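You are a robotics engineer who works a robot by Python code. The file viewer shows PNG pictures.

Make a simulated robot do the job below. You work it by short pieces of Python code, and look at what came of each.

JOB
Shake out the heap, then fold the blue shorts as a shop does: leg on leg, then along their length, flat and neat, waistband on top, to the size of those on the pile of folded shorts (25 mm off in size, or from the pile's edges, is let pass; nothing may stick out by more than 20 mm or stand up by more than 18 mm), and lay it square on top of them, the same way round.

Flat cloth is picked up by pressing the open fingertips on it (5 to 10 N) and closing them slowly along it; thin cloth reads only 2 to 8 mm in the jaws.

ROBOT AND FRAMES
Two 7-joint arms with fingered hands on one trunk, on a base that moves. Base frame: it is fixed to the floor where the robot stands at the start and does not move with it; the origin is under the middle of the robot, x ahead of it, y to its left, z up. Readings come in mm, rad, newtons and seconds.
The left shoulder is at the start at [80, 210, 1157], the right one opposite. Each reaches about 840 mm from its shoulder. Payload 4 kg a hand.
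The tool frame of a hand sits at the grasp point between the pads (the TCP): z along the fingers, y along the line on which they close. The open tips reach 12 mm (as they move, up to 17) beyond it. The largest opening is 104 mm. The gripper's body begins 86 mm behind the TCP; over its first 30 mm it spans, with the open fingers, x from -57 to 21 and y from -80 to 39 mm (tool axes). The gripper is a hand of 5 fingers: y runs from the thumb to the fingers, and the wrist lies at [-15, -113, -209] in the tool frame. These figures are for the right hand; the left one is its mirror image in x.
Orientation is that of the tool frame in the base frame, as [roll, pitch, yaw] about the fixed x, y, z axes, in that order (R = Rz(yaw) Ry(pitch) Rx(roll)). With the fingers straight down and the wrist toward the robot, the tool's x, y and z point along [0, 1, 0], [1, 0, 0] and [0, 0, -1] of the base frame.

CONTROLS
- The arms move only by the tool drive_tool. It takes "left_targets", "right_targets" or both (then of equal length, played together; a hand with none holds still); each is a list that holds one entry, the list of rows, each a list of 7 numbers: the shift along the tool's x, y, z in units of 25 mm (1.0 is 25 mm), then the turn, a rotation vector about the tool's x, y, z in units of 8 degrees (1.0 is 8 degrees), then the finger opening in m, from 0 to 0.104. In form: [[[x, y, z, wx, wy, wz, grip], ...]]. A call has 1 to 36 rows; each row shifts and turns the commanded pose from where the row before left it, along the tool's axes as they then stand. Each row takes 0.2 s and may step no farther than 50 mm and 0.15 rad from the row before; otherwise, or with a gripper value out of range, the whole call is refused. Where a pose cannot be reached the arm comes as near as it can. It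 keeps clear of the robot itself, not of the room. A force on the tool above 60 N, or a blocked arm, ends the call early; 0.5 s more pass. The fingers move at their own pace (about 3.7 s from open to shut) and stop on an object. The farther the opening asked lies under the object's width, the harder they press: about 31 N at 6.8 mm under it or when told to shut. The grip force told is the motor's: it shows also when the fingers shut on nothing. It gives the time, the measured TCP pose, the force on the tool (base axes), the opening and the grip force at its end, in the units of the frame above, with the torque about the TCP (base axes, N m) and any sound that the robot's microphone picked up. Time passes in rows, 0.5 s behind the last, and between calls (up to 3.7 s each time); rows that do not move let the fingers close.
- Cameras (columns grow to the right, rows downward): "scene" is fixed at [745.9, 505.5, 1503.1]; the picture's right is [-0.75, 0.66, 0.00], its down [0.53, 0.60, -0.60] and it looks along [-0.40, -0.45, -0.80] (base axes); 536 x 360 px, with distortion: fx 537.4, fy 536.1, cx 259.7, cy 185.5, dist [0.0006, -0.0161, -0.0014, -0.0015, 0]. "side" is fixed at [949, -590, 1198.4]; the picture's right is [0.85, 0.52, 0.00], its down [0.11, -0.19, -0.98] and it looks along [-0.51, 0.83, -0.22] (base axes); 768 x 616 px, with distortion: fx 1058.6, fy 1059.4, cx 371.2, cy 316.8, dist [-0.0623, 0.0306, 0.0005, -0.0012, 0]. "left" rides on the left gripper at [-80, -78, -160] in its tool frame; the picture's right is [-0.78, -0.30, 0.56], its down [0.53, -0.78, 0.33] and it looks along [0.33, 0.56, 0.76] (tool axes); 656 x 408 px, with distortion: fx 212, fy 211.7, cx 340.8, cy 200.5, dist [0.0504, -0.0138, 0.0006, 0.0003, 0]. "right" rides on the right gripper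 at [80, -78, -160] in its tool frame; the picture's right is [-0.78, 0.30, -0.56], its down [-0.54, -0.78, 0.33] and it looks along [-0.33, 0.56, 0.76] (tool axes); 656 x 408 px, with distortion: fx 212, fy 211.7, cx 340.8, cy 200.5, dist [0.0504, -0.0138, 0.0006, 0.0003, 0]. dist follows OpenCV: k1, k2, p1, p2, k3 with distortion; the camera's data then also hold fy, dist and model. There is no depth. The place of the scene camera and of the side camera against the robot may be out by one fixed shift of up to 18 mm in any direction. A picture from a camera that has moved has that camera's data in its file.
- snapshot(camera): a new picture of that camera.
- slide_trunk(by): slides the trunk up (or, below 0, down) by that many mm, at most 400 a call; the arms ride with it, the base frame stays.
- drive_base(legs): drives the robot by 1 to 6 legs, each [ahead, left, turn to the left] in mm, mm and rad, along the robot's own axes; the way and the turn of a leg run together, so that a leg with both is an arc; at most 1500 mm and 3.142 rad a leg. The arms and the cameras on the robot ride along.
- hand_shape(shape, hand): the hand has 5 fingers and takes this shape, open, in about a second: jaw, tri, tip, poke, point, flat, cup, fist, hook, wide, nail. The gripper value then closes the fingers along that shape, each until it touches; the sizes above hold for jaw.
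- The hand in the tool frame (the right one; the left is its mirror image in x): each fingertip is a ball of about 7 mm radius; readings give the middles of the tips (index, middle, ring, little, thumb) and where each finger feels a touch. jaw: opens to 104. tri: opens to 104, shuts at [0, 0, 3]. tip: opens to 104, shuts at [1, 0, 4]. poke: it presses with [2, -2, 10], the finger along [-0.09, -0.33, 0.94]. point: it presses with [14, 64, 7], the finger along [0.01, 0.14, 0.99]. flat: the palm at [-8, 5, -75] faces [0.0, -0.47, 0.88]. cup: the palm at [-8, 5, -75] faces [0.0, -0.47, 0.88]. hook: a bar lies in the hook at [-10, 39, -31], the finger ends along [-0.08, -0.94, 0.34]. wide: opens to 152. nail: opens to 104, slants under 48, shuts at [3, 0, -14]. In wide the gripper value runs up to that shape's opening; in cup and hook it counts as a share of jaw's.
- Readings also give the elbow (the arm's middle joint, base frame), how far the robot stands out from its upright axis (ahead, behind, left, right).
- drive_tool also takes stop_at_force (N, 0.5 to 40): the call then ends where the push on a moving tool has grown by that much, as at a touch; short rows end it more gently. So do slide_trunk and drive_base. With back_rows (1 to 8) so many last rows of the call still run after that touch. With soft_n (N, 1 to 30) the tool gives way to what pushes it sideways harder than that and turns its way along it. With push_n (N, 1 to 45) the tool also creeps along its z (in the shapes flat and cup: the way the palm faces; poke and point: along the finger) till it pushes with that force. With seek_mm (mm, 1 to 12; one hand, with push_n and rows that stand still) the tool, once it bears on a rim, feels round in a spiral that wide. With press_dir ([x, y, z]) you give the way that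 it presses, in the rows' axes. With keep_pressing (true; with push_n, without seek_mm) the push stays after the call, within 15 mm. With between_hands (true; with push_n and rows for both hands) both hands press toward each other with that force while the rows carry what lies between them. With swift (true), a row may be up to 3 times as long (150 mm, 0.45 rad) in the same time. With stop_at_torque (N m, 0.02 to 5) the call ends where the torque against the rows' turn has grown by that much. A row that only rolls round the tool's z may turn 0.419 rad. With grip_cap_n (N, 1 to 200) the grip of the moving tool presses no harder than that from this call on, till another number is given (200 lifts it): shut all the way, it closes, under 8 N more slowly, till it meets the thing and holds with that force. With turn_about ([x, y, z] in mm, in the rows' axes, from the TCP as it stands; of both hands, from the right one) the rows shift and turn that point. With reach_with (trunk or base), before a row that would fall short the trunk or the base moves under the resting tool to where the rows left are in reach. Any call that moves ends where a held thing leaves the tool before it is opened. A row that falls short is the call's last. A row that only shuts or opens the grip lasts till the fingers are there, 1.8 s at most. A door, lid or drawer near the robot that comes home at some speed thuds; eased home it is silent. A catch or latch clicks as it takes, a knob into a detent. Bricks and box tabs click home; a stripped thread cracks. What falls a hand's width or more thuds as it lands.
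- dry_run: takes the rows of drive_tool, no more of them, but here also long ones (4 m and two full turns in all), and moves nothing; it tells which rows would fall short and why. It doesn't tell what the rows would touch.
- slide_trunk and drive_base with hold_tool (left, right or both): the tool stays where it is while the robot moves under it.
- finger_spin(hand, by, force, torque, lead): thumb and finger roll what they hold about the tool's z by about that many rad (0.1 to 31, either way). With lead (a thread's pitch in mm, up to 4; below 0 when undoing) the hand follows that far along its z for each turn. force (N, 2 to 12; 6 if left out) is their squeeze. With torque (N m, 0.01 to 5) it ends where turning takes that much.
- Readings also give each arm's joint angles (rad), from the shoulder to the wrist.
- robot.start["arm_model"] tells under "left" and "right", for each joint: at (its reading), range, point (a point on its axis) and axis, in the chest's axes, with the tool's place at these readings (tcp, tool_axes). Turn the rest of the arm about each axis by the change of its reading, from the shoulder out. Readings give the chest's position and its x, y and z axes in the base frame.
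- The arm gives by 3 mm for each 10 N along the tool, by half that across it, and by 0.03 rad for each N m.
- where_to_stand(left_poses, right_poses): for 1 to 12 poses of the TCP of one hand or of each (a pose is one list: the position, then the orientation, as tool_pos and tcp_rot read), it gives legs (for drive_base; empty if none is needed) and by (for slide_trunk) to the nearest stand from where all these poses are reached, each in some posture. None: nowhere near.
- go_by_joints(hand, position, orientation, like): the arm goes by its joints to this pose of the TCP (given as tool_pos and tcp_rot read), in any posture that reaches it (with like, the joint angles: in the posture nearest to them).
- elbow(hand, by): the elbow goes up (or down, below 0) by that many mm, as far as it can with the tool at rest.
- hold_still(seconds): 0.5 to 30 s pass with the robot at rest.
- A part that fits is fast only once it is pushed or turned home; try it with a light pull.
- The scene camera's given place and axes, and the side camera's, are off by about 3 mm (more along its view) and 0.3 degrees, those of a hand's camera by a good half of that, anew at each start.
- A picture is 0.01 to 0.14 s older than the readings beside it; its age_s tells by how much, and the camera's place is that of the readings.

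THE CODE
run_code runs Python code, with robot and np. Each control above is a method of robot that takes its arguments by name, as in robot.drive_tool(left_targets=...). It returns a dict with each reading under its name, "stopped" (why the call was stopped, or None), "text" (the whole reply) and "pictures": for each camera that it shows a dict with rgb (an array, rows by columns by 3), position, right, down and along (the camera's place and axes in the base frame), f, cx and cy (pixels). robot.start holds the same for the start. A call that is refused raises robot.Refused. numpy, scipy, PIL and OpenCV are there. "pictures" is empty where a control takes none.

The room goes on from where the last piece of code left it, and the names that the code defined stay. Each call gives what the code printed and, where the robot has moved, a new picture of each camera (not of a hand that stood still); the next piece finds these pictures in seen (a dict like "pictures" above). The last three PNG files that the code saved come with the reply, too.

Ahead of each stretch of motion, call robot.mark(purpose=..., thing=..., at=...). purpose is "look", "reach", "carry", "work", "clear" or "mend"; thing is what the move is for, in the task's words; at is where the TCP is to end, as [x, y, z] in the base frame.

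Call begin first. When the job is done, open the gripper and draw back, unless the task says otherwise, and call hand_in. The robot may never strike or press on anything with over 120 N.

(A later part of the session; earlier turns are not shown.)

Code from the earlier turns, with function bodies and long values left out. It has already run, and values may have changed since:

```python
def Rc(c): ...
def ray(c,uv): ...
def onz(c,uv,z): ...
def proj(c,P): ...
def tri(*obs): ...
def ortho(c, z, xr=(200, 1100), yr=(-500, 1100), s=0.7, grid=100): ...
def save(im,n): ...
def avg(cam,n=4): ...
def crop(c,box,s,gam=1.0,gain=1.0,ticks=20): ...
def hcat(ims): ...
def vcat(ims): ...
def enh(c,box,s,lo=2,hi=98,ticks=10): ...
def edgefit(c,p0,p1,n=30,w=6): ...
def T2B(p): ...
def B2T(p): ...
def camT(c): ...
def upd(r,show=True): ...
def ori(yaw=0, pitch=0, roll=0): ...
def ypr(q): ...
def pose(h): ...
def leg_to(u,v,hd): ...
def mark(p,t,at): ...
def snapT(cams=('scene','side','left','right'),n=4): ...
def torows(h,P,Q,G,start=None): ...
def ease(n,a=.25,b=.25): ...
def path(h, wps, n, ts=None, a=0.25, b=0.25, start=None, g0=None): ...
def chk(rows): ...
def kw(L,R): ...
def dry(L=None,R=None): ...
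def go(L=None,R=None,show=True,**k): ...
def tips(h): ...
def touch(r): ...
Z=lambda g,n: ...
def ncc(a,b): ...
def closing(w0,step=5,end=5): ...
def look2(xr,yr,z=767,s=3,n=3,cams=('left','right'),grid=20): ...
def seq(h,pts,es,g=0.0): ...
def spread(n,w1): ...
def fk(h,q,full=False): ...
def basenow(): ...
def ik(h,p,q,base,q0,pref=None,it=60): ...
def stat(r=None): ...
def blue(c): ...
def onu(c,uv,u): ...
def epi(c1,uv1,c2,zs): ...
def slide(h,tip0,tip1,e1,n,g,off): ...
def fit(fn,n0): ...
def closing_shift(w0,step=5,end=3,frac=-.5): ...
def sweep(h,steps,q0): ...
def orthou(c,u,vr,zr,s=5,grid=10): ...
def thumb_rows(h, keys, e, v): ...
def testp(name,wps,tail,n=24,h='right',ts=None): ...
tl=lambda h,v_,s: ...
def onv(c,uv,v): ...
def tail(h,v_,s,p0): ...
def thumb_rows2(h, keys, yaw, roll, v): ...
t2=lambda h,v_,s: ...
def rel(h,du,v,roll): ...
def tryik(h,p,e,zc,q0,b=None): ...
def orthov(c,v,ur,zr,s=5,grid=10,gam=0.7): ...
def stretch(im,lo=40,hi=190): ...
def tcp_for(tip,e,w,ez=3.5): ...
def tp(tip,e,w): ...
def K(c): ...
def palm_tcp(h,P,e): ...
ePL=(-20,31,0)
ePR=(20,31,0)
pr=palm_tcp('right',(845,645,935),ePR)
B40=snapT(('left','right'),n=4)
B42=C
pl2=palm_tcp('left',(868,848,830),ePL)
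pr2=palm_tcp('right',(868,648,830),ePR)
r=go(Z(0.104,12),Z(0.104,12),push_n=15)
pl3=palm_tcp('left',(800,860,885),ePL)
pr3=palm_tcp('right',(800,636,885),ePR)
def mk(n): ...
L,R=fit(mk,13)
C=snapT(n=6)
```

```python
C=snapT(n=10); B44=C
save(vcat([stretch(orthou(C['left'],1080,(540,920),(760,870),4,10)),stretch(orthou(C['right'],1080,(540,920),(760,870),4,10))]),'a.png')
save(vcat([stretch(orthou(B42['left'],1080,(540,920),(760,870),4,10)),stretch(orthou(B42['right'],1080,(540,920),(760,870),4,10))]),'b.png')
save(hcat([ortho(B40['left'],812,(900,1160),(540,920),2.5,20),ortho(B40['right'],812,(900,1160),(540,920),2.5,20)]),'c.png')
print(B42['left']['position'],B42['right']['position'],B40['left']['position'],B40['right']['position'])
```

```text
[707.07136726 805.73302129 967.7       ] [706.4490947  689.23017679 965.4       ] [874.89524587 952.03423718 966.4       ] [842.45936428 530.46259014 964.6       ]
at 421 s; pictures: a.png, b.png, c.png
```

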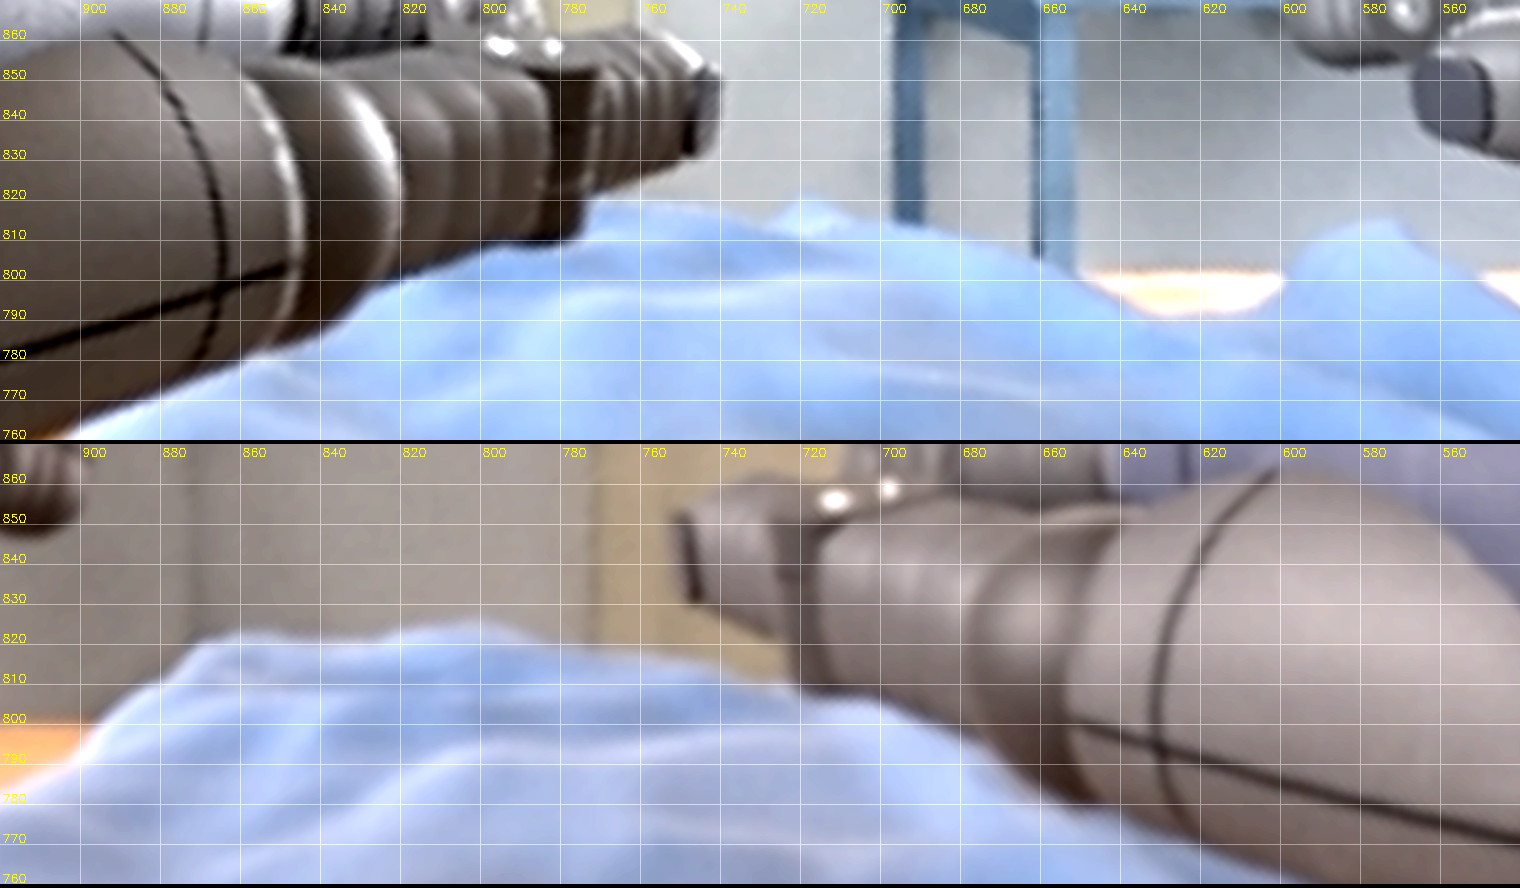

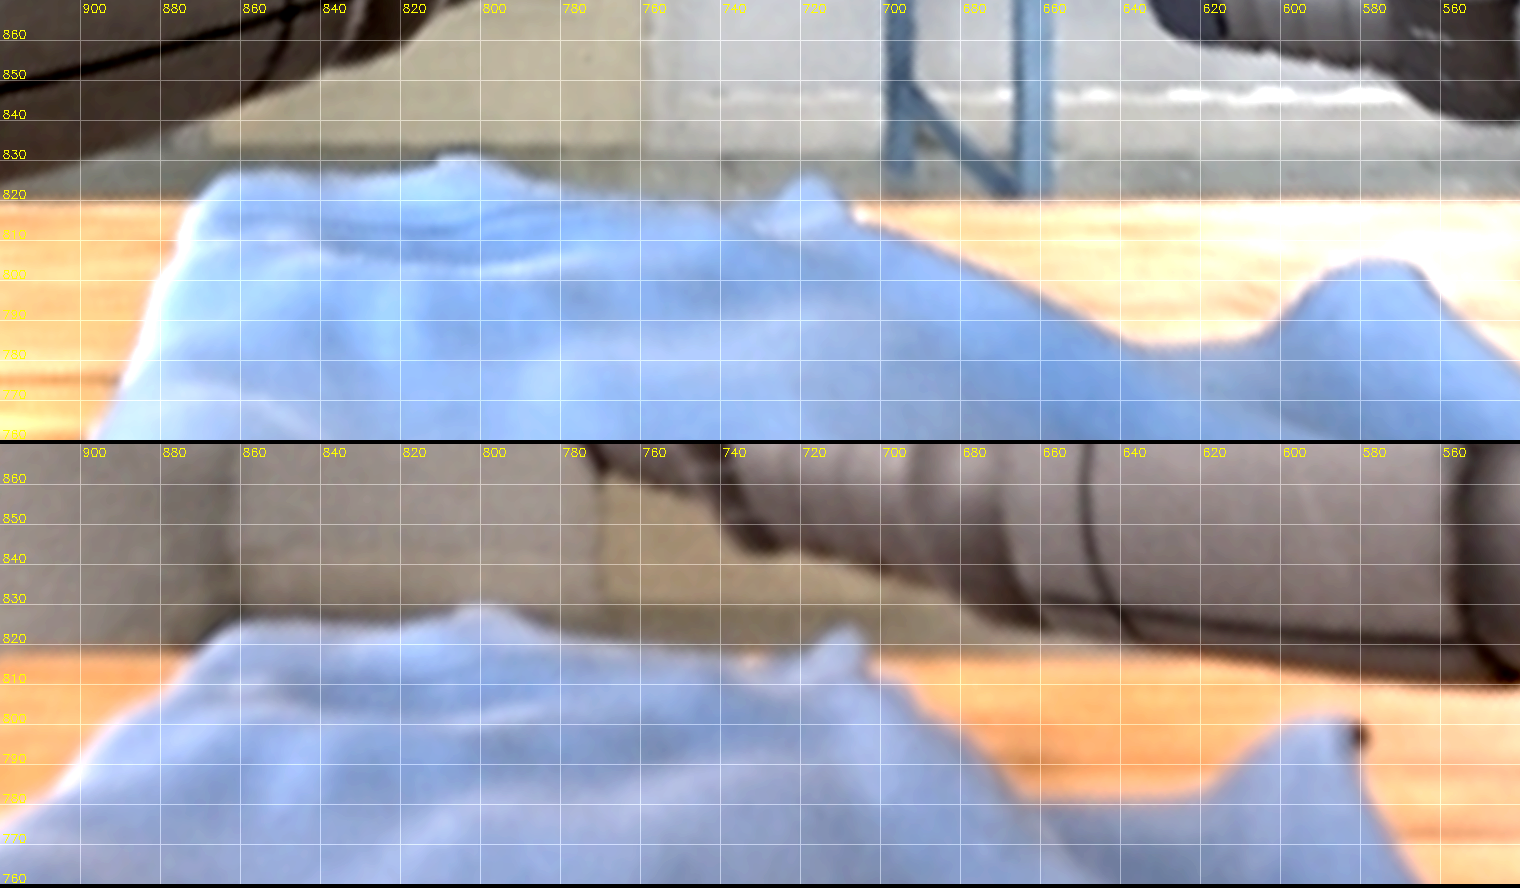

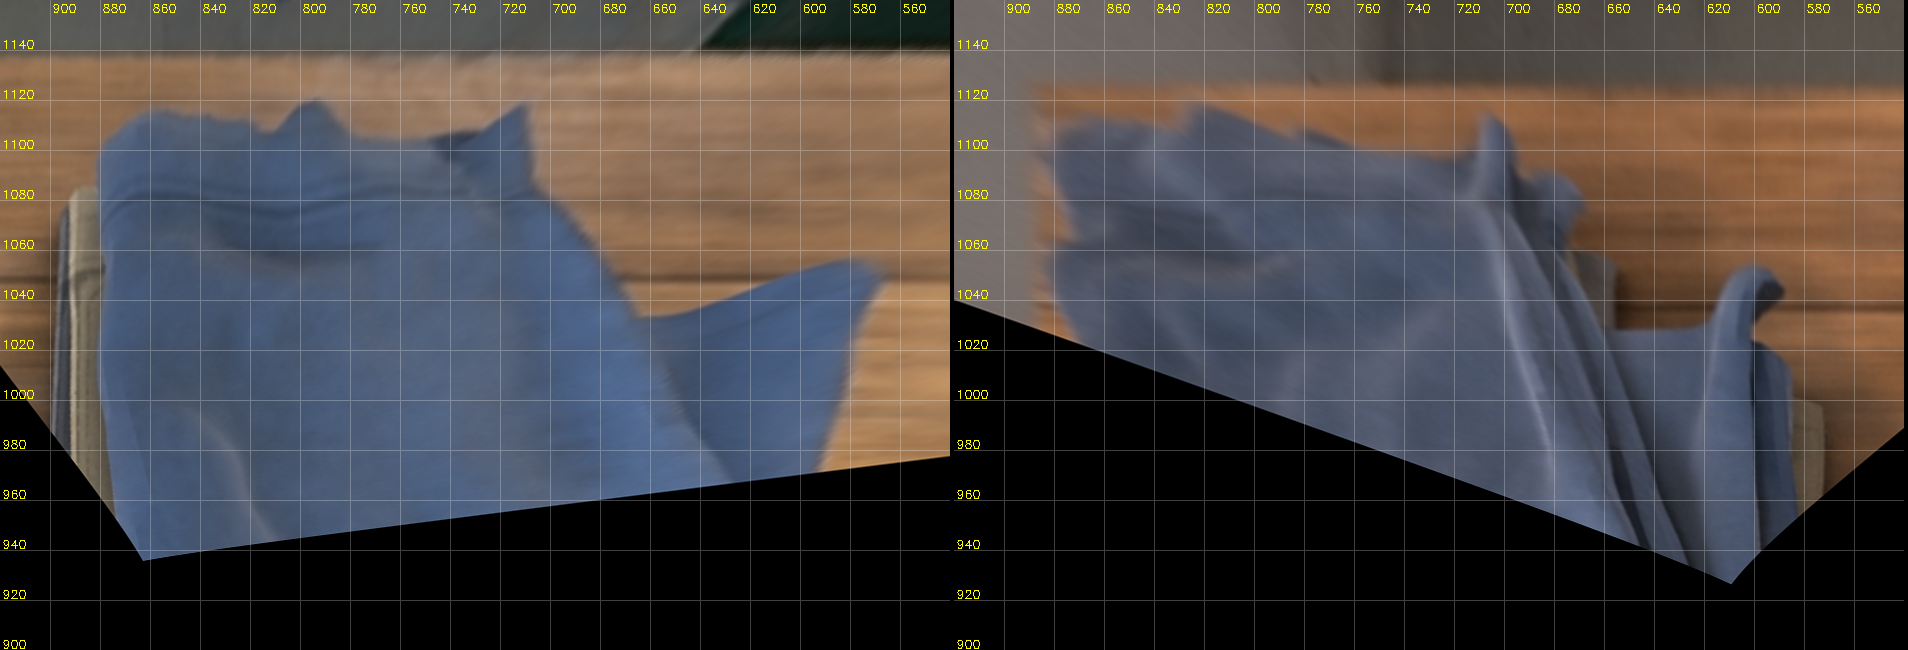

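```python
eL5=(-10,29.5,0); eR5=(10,29.5,0)
pl4=palm_tcp('left',(1000,842,832),eL5); pr4=palm_tcp('right',(1008,622,832),eR5)
for h,p,e in (('left',pl4,eL5),('right',pr4,eR5)):
    s=1 if h=='right' else -1
    print(h,p.round(),(p+ori(*e).apply(np.array([[11,92,-21],[-11,105,-18],[-33,96,-22],[-54,73,-33],[44,55,-46],[80,-78,-160]])*[s,1,1])).round())
def mk(n,dz=0):
    L=path('left',[(tuple(pl4+[-70,4,55]),(-14,30,0),104),(tuple(pl4+[-6,0,28]),eL5,104),(tuple(pl4+[0,0,dz]),eL5,104)],n,b=0.35)
    R=path('right',[(tuple(pr4+[-70,4,55]),(14,30,0),104),(tuple(pr4+[-6,0,28]),eR5,104),(tuple(pr4+[0,0,dz]),eR5,104)],n,b=0.35)
    for r_ in L+R: r_[6]=0.104
    return L,R
dry(*mk(16,-42))
L,R=fit(mk,14); dry(L,R)
```

```text
left [1031.  828.  764.] [[1097.  806.  828.]
 [1114.  825.  832.]
 [1108.  848.  831.]
 [1087.  873.  829.]
 [1048.  781.  831.]
 [ 872.  775.  865.]]
right [1039.  636.  764.] [[1105.  658.  828.]
 [1122.  639.  832.]
 [1116.  616.  831.]
 [1095.  591.  829.]
 [1056.  683.  831.]
 [ 880.  689.  865.]]
steps [(np.float64(29.0), np.float64(0.032)), (np.float64(29.8), np.float64(0.033))]
left hand would fall short: row 15 (row 15: joint 4 at its end (1 is at the shoulder); short by 4.0 mm and 0.0 rad; the last pose is in reach with the trunk moved by -100.0 mm; with reach_with the robot looks for a place from which the rows are in reach)
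left fingertips at the last pose, as now bent (base frame): [[793.0, 1108.0, 791.0], [802.0, 1132.0, 791.0], [789.0, 1152.0, 791.0], [760.0, 1170.0, 790.0], [753.0, 1072.0, 791.0]]
right fingertips at the last pose, as now bent (base frame): [[847.0, 973.0, 789.0], [867.0, 958.0, 790.0], [869.0, 935.0, 791.0], [858.0, 903.0, 790.0], [793.0, 975.0, 790.0]]
steps [(np.float64(27.0), np.float64(0.031)), (np.float64(27.9), np.float64(0.032))]
every row is in reach
left fingertips at the last pose, as now bent (base frame): [[793.0, 1108.0, 833.0], [803.0, 1131.0, 833.0], [789.0, 1152.0, 833.0], [760.0, 1170.0, 832.0], [753.0, 1072.0, 833.0]]
right fingertips at the last pose, as now bent (base frame): [[846.0, 973.0, 832.0], [867.0, 958.0, 832.0], [869.0, 935.0, 833.0], [858.0, 903.0, 832.0], [793.0, 976.0, 832.0]]
at 421 s; pictures: scene, side
```

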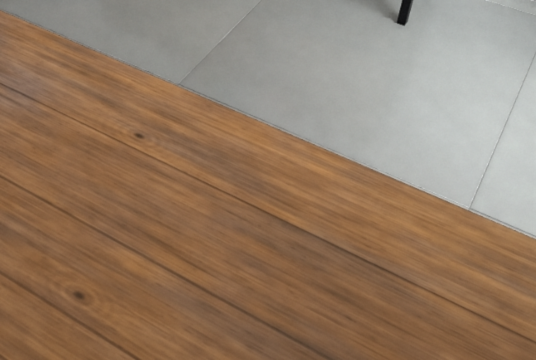

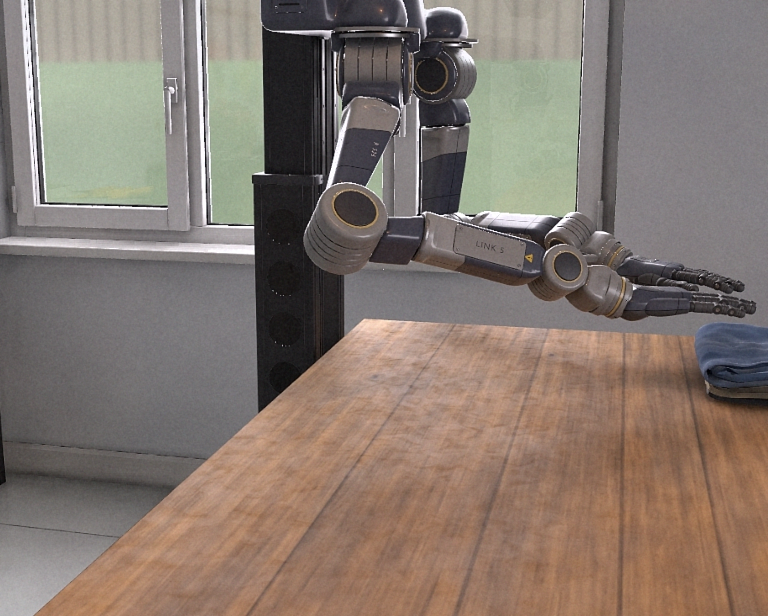

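```python
pl4=palm_tcp('left',(1005,850,900),eL5); pr4=palm_tcp('right',(1008,622,900),eR5)
def mk(n):
    L=path('left',[(tuple(pl4),eL5,104)],n); R=path('right',[(tuple(pr4),eR5,104)],n)
    for r_ in L+R: r_[6]=0.104
    return L,R
L,R=fit(mk,11); dry(L,R)
mark('reach','waistband and hem corner of the blue shorts',tuple(pr4-[0,0,68]))
go(L,R,show=False)
B45=snapT(('left','right'),n=3)
r=robot.slide_trunk(by=-68); upd(r)
for h in ('left','right'):
    print(h,'palm',(pose(h)[0]+pose(h)[1].apply([-8 if h=='right' else 8,5,-75])).round(),tips(h).round())
C=snapT(('left','right'),n=4); B46=C
save(vcat([stretch(orthou(C['left'],1040,(540,920),(760,870),4,10)),stretch(orthou(C['right'],1040,(540,920),(760,870),4,10))]),'a.png')
dn=lambda h: [list(np.r_[pose(h)[1].inv().apply([0,0,-22])/25,0,0,0,0.104])]*2
dry(dn('left'),dn('right'))
```

```text
steps [(np.float64(25.0), np.float64(0.021)), (np.float64(25.4), np.float64(0.02))]
every row is in reach
left fingertips at the last pose, as now bent (base frame): [[796.0, 1117.0, 901.0], [805.0, 1140.0, 901.0], [792.0, 1161.0, 901.0], [763.0, 1179.0, 900.0], [756.0, 1081.0, 901.0]]
right fingertips at the last pose, as now bent (base frame): [[847.0, 973.0, 900.0], [867.0, 958.0, 900.0], [869.0, 935.0, 901.0], [858.0, 903.0, 900.0], [793.0, 976.0, 900.0]]
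stopped: None clock 425.5
left T [1035.8  837.1  764.5] ypr [-10.1  29.5   0.4] F [ 0.8 -0.9 -1.1] w 95.9 gf 0.0 elb [ 577. 1037.  903.]
right T [1039.1  636.3  765.3] ypr [10.2 29.6  0.1] F [-1.  -1.7 -0.2] w 0.0 gf 0.0 elb [568. 505. 990.]
base T [295. 890.] hd -3.9 chest z 1134.7
q [-0.255, 0.752, -0.278, 0.737, -0.593, -0.449, 0.862] [0.548, 1.066, -1.571, 0.775, 0.517, -0.072, 0.703]
left palm [1005.  850.  832.] [[1104.  814.  834.]
 [1121.  833.  834.]
 [1114.  856.  833.]
 [1093.  882.  832.]
 [1055.  792.  833.]]
right palm [1008.  623.  833.] [[1108.  661.  834.]
 [1123.  641.  834.]
 [1117.  617.  835.]
 [1096.  590.  834.]
 [1057.  680.  834.]]
steps [(np.float64(22.0), np.float64(0.0)), (np.float64(22.0), np.float64(0.0))]
every row is in reach
left fingertips at the last pose, as now bent (base frame): [[796.0, 1117.0, 789.0], [805.0, 1140.0, 789.0], [792.0, 1161.0, 789.0], [763.0, 1179.0, 788.0], [756.0, 1081.0, 789.0]]
right fingertips at the last pose, as now bent (base frame): [[846.0, 973.0, 788.0], [867.0, 958.0, 789.0], [869.0, 935.0, 789.0], [858.0, 903.0, 789.0], [793.0, 976.0, 788.0]]
at 425 s; pictures: scene, right, left, side, a.png
```

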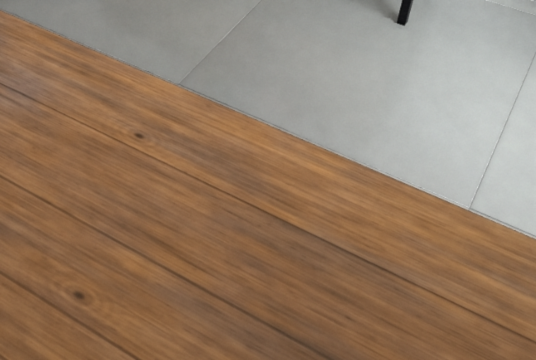

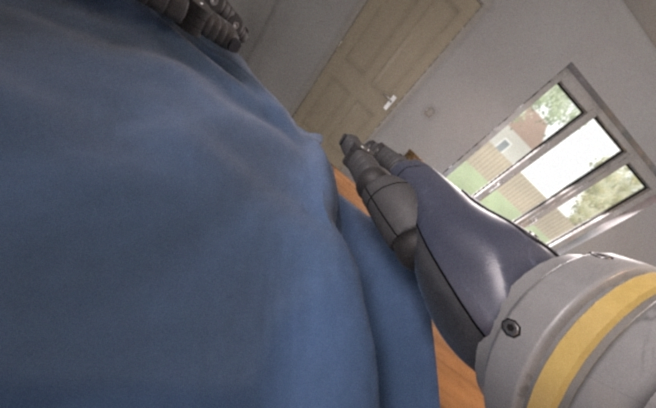

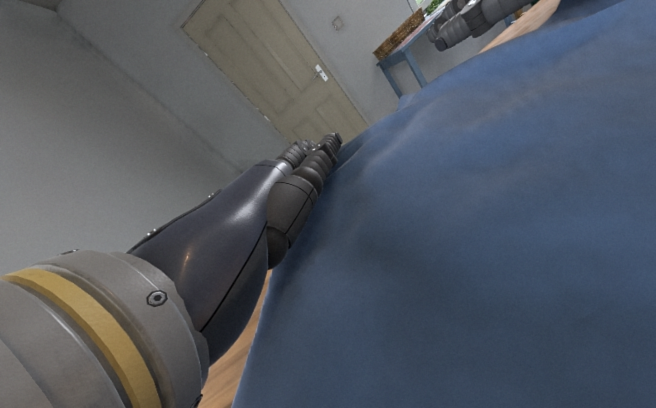

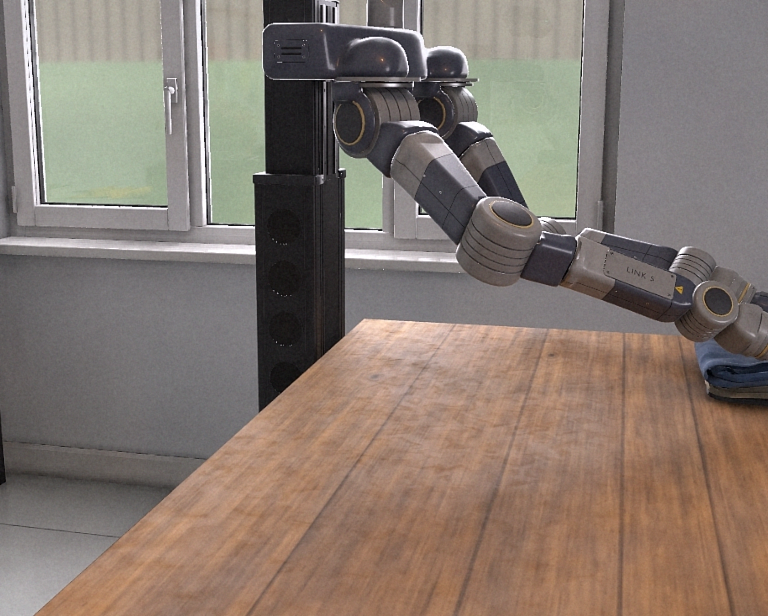

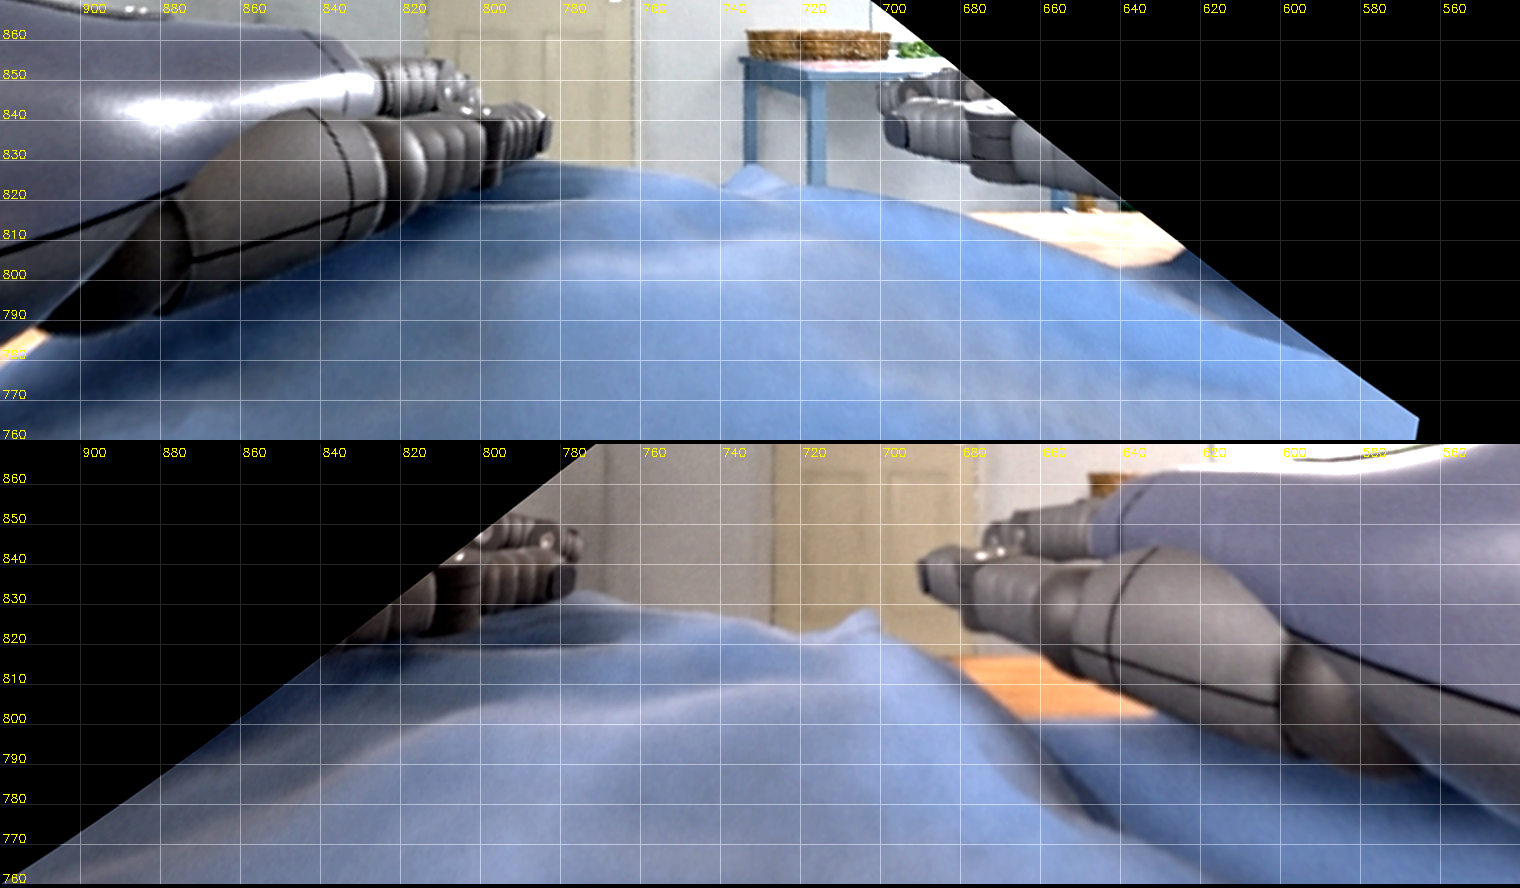

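```python
mark('work','waistband and hem corner of the blue shorts',tuple(pr4-[0,0,108]))
r=go(Z(0.104,14),Z(0.104,14),push_n=8)
for h in ('left','right'):
    print(h,'palm',(pose(h)[0]+pose(h)[1].apply([-8 if h=='right' else 8,5,-75])).round(),tips(h).round()[:,2])
B47=snapT(('left','right'),n=2)
a=pose('left')[0]; b=pose('right')[0]
def mk(n):
    L=path('left',[(tuple(a+[0,0,35]),eL5,104),(tuple(a+[-4,0,70]),eL5,104),(tuple(a+[-40,10,130]),(-12,26,0),104)],n)
    R=path('right',[(tuple(b+[0,0,35]),eR5,104),(tuple(b+[-4,0,70]),eR5,104),(tuple(b+[-40,-10,130]),(12,26,0),104)],n)
    for r_ in L+R: r_[6]=0.104
    return L,R
L,R=fit(mk,11)
mark('clear','blue shorts',tuple(b+[-40,-10,130]))
go(L,R)
C=snapT(n=6); B48=C
save(vcat([stretch(orthou(C['left'],1060,(540,920),(760,870),4,10)),stretch(orthou(C['right'],1060,(540,920),(760,870),4,10))]),'a.png')
save(hcat([ortho(C['left'],808,(830,1160),(540,920),2.5,20),ortho(C['right'],808,(830,1160),(540,920),2.5,20)]),'c.png')
print(C['left']['position'],C['right']['position'])
```

```text
stopped: None clock 428.8
left T [1036.8  836.1  734.3] ypr [-10.1  29.5  -0. ] F [ 0.8 -0.2  6.4] w 0.0 gf 0.1 elb [ 579. 1030.  906.]
right T [1039.3  637.2  733.3] ypr [10.1 29.5  0.2] F [-1.6 -1.5  3.7] w 0.0 gf 0.1 elb [571. 523. 977.]
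base T [295. 890.] hd -3.9 chest z 1134.8
q [-0.281, 0.771, -0.25, 0.597, -0.778, -0.358, 1.054] [0.48, 1.019, -1.55, 0.642, 0.508, 0.017, 0.693]
left palm [1006.  850.  802.] [805. 803. 803. 802. 803.]
right palm [1009.  623.  801.] [802. 802. 803. 802. 802.]
stopped: None clock 431.9
left T [996.3 846.3 861.2] ypr [-12.   26.2   0.3] F [ 2.5 -0.4 -2.3] w 0.0 gf 0.0 elb [ 569. 1053.  894.]
right T [998.9 627.3 861.8] ypr [12.2 26.2 -0.4] F [-0.1 -0.4 -2.2] w 0.0 gf 0.0 elb [ 546.  443. 1069.]
base T [295. 890.] hd -3.9 chest z 1134.7
q [-0.187, 0.705, -0.307, 1.192, -0.218, -0.834, 0.452] [0.764, 1.339, -1.737, 1.19, 0.787, -0.288, 0.681]
[842.15085216 795.96917164 970.4       ] [844.13168041 677.4553905  970.6       ]
at 432 s; pictures: scene, right, left, side, a.png, c.png
```

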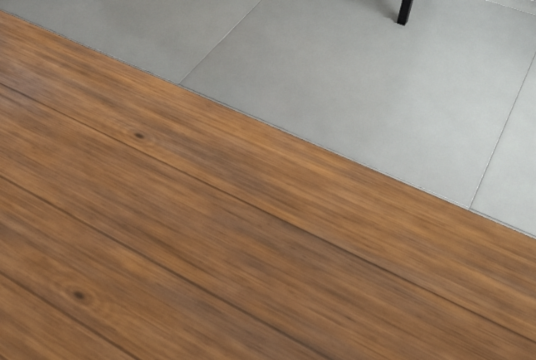

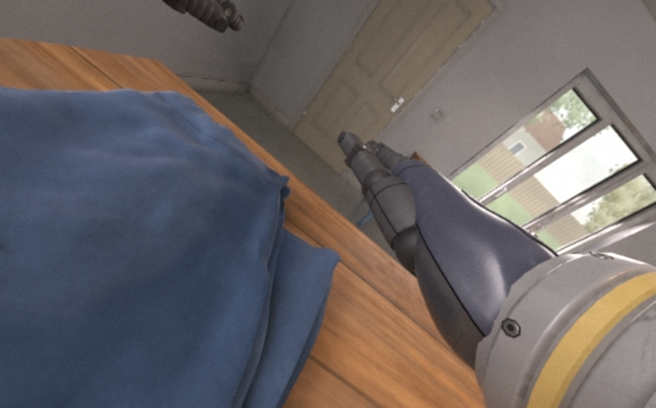

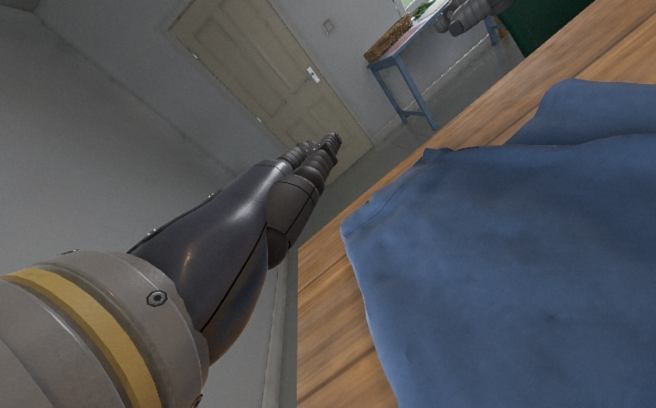

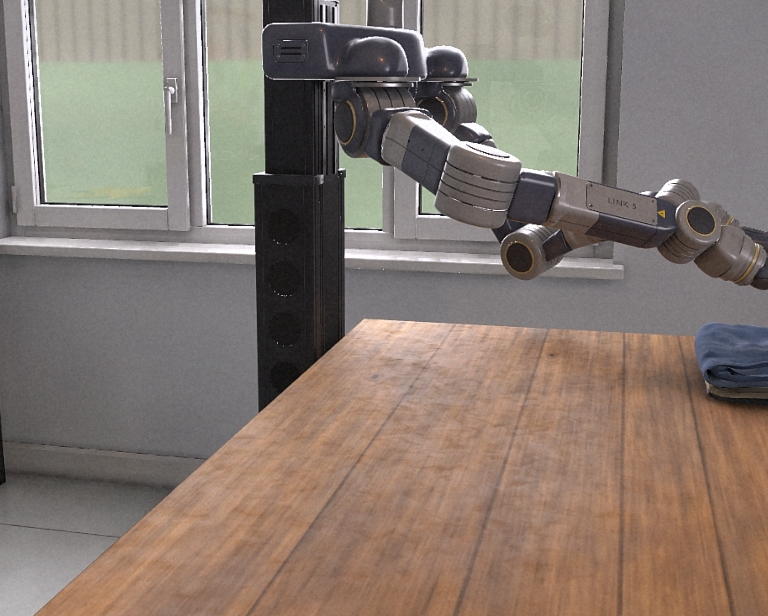

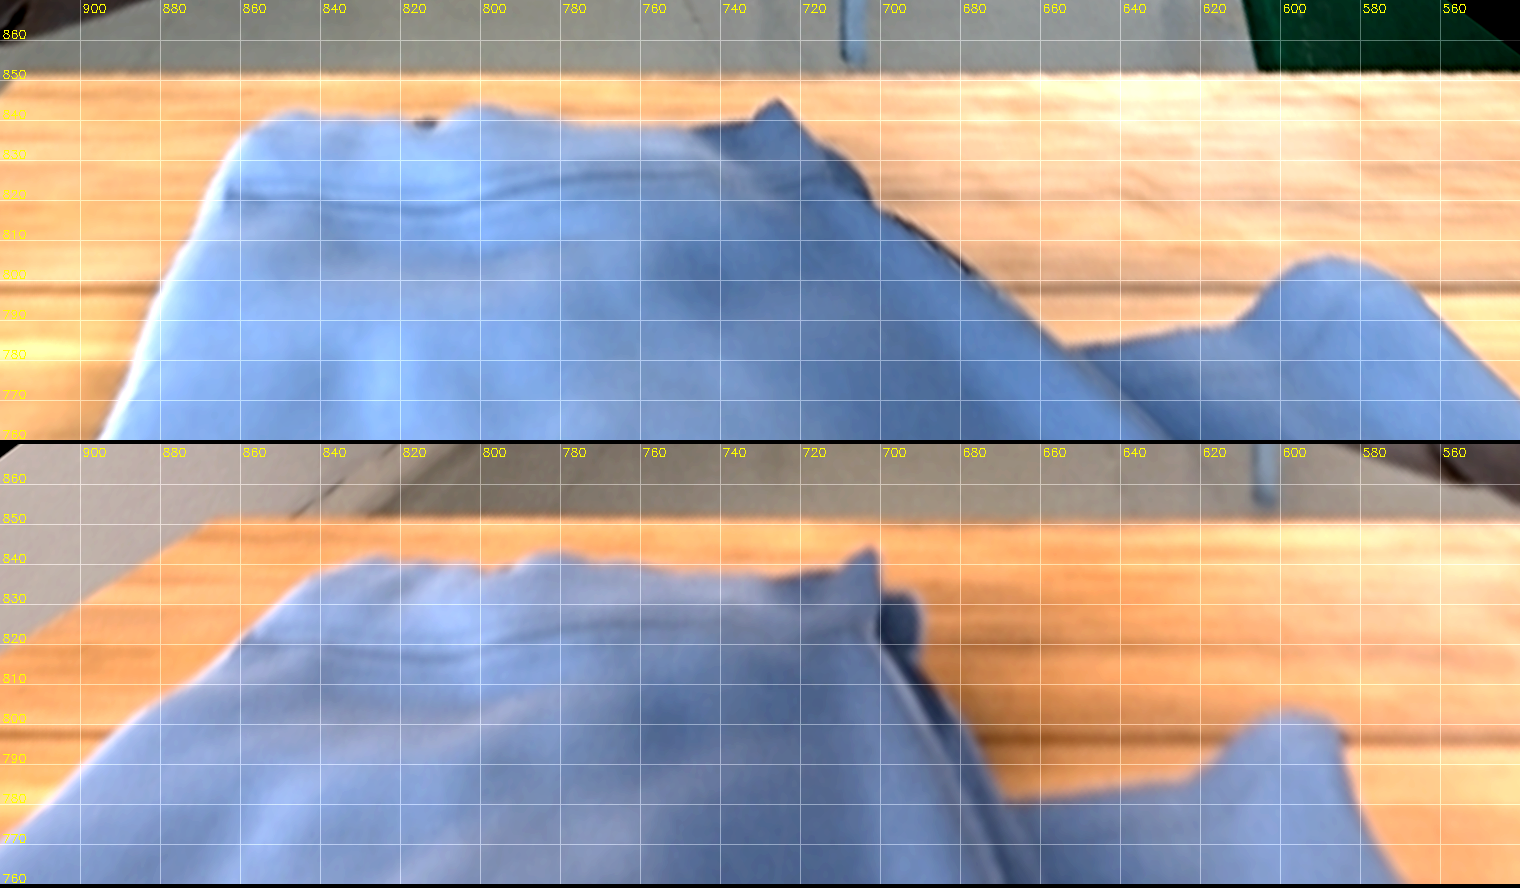

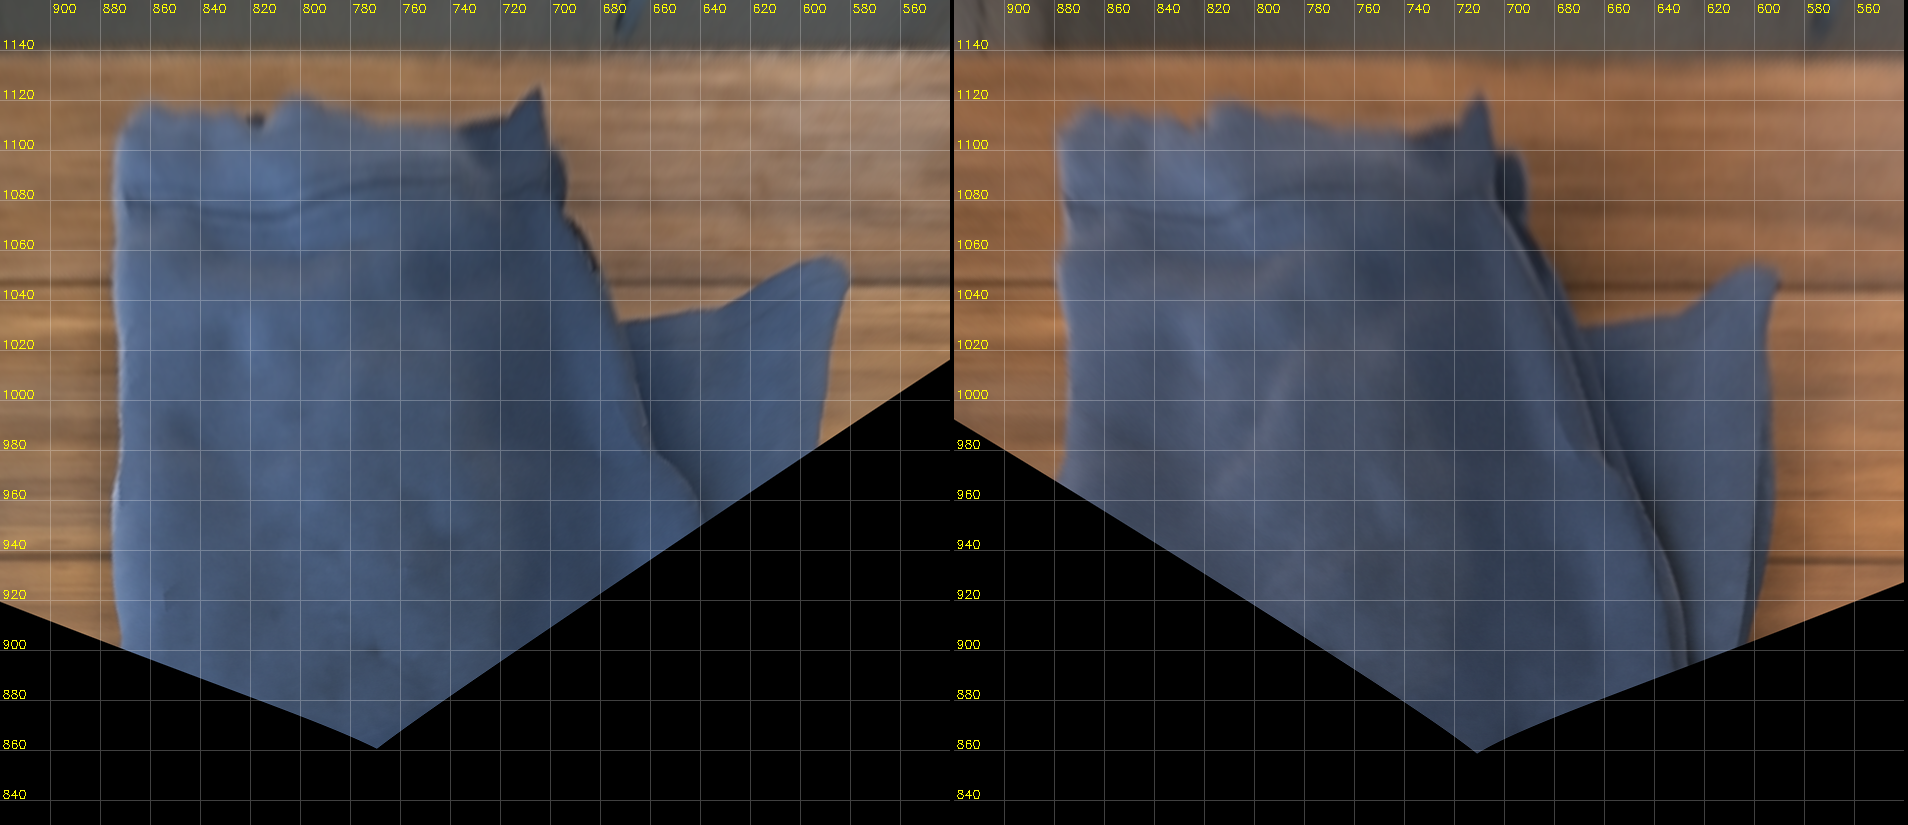

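```python
eR6=(10,30,0)
pr5=palm_tcp('right',(1040,606,816),eR6)
def mk(n):
    L=path('left',[((800,900,930),(-12,28,0),104)],n)
    R=path('right',[(tuple(pr5+[-3,0,40]),eR6,104),(tuple(pr5),eR6,104)],n,b=0.35)
    for r_ in L+R: r_[6]=0.104
    return L,R
L,R=fit(mk,12)
R2=R+[list(np.r_[ori(*eR6).inv().apply([0,0,-16])/25,0,0,0,0.104])]*2
dry(L+Z(0.104,2),R2)
```

```text
steps [(np.float64(23.9), np.float64(0.004)), (np.float64(18.7), np.float64(0.017))]
every row is in reach
left fingertips at the last pose, as now bent (base frame): [[555.0, 1101.0, 997.0], [564.0, 1125.0, 997.0], [551.0, 1146.0, 997.0], [524.0, 1165.0, 997.0], [513.0, 1068.0, 999.0]]
right fingertips at the last pose, as now bent (base frame): [[883.0, 967.0, 784.0], [903.0, 952.0, 784.0], [905.0, 929.0, 785.0], [894.0, 897.0, 784.0], [827.0, 972.0, 784.0]]
at 432 s; pictures: scene, side
```

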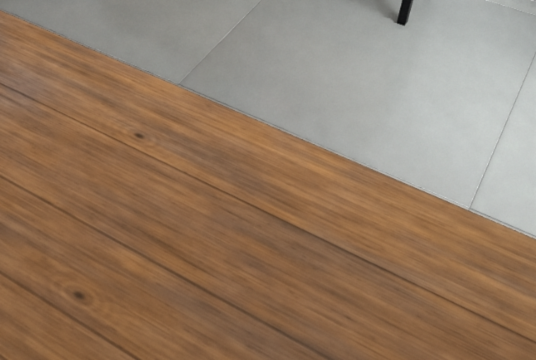

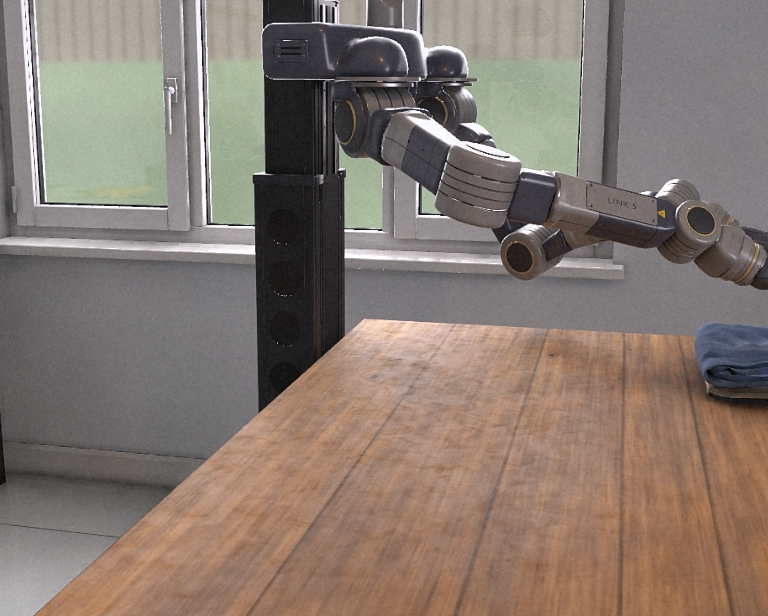

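```python
mark('work','hem corner of the blue shorts',tuple(pr5-[0,0,25]))
go(None,R,show=False)
r=go(None,Z(0.104,14),push_n=12)
print('palm',(pose('right')[0]+pose('right')[1].apply([-8,5,-75])).round(),tips('right').round()[:,2])
B49=snapT(('left','right'),n=2)
b=pose('right')[0]
def mk(n):
    R=path('right',[(tuple(b+[0,0,30]),eR6,104),(tuple(b+[-6,-8,60]),eR6,104),(tuple(b+[-50,-90,85]),(14,29,0),104)],n)
    for r_ in R: r_[6]=0.104
    return R
R=fit(mk,11)
mark('clear','blue shorts',tuple(b+[-50,-90,85]))
go(None,R)
C=snapT(n=6); B50=C
save(vcat([stretch(orthou(B48['left'],1045,(540,920),(770,860),4,10)),stretch(orthou(C['left'],1045,(540,920),(770,860),4,10))]),'a.png')
save(stretch(np.array(crop(C['right'],(0,20,360,380),3,gam=0.8))),'b.png')
save(stretch(orthov(C['right'],595,(900,1090),(760,870),7)),'c.png')
print(C['right']['position'])
```

```text
stopped: None clock 438.1
left T [995.9 846.7 861.3] ypr [-11.9  26.2   0.2] F [ 2.2 -0.4 -1.9] w 0.0 gf 0.0 elb [ 569. 1052.  894.]
right T [1073.1  619.5  720.7] ypr [ 9.6 29.2  0.4] F [-0.5 -0.2 10.4] w 0.0 gf 0.0 elb [ 623.  582. 1012.]
base T [295. 890.] hd -3.9 chest z 1134.8
q [-0.187, 0.707, -0.307, 1.187, -0.218, -0.831, 0.454] [0.209, 1.114, -2.154, 0.164, 0.895, 0.288, 1.052]
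palm [1043.  606.  789.] [789. 789. 790. 789. 791.]
stopped: None clock 440.9
left T [996.4 846.1 860.9] ypr [-12.   26.2   0.3] F [ 1.9 -0.9 -0.5] w 0.0 gf 0.0 elb [ 569. 1052.  894.]
right T [1021.4  529.2  800.5] ypr [14.  29.6 -0.1] F [-0.3  0.1  0.2] w 0.0 gf 0.0 elb [ 576.  464. 1096.]
base T [295. 890.] hd -3.9 chest z 1134.7
q [-0.187, 0.705, -0.307, 1.19, -0.218, -0.833, 0.452] [0.66, 1.401, -2.243, 0.735, 0.894, 0.309, 0.949]
[859.26398386 572.41523917 901.1       ]
at 441 s; pictures: scene, right, side, a.png, b.png, c.png
```

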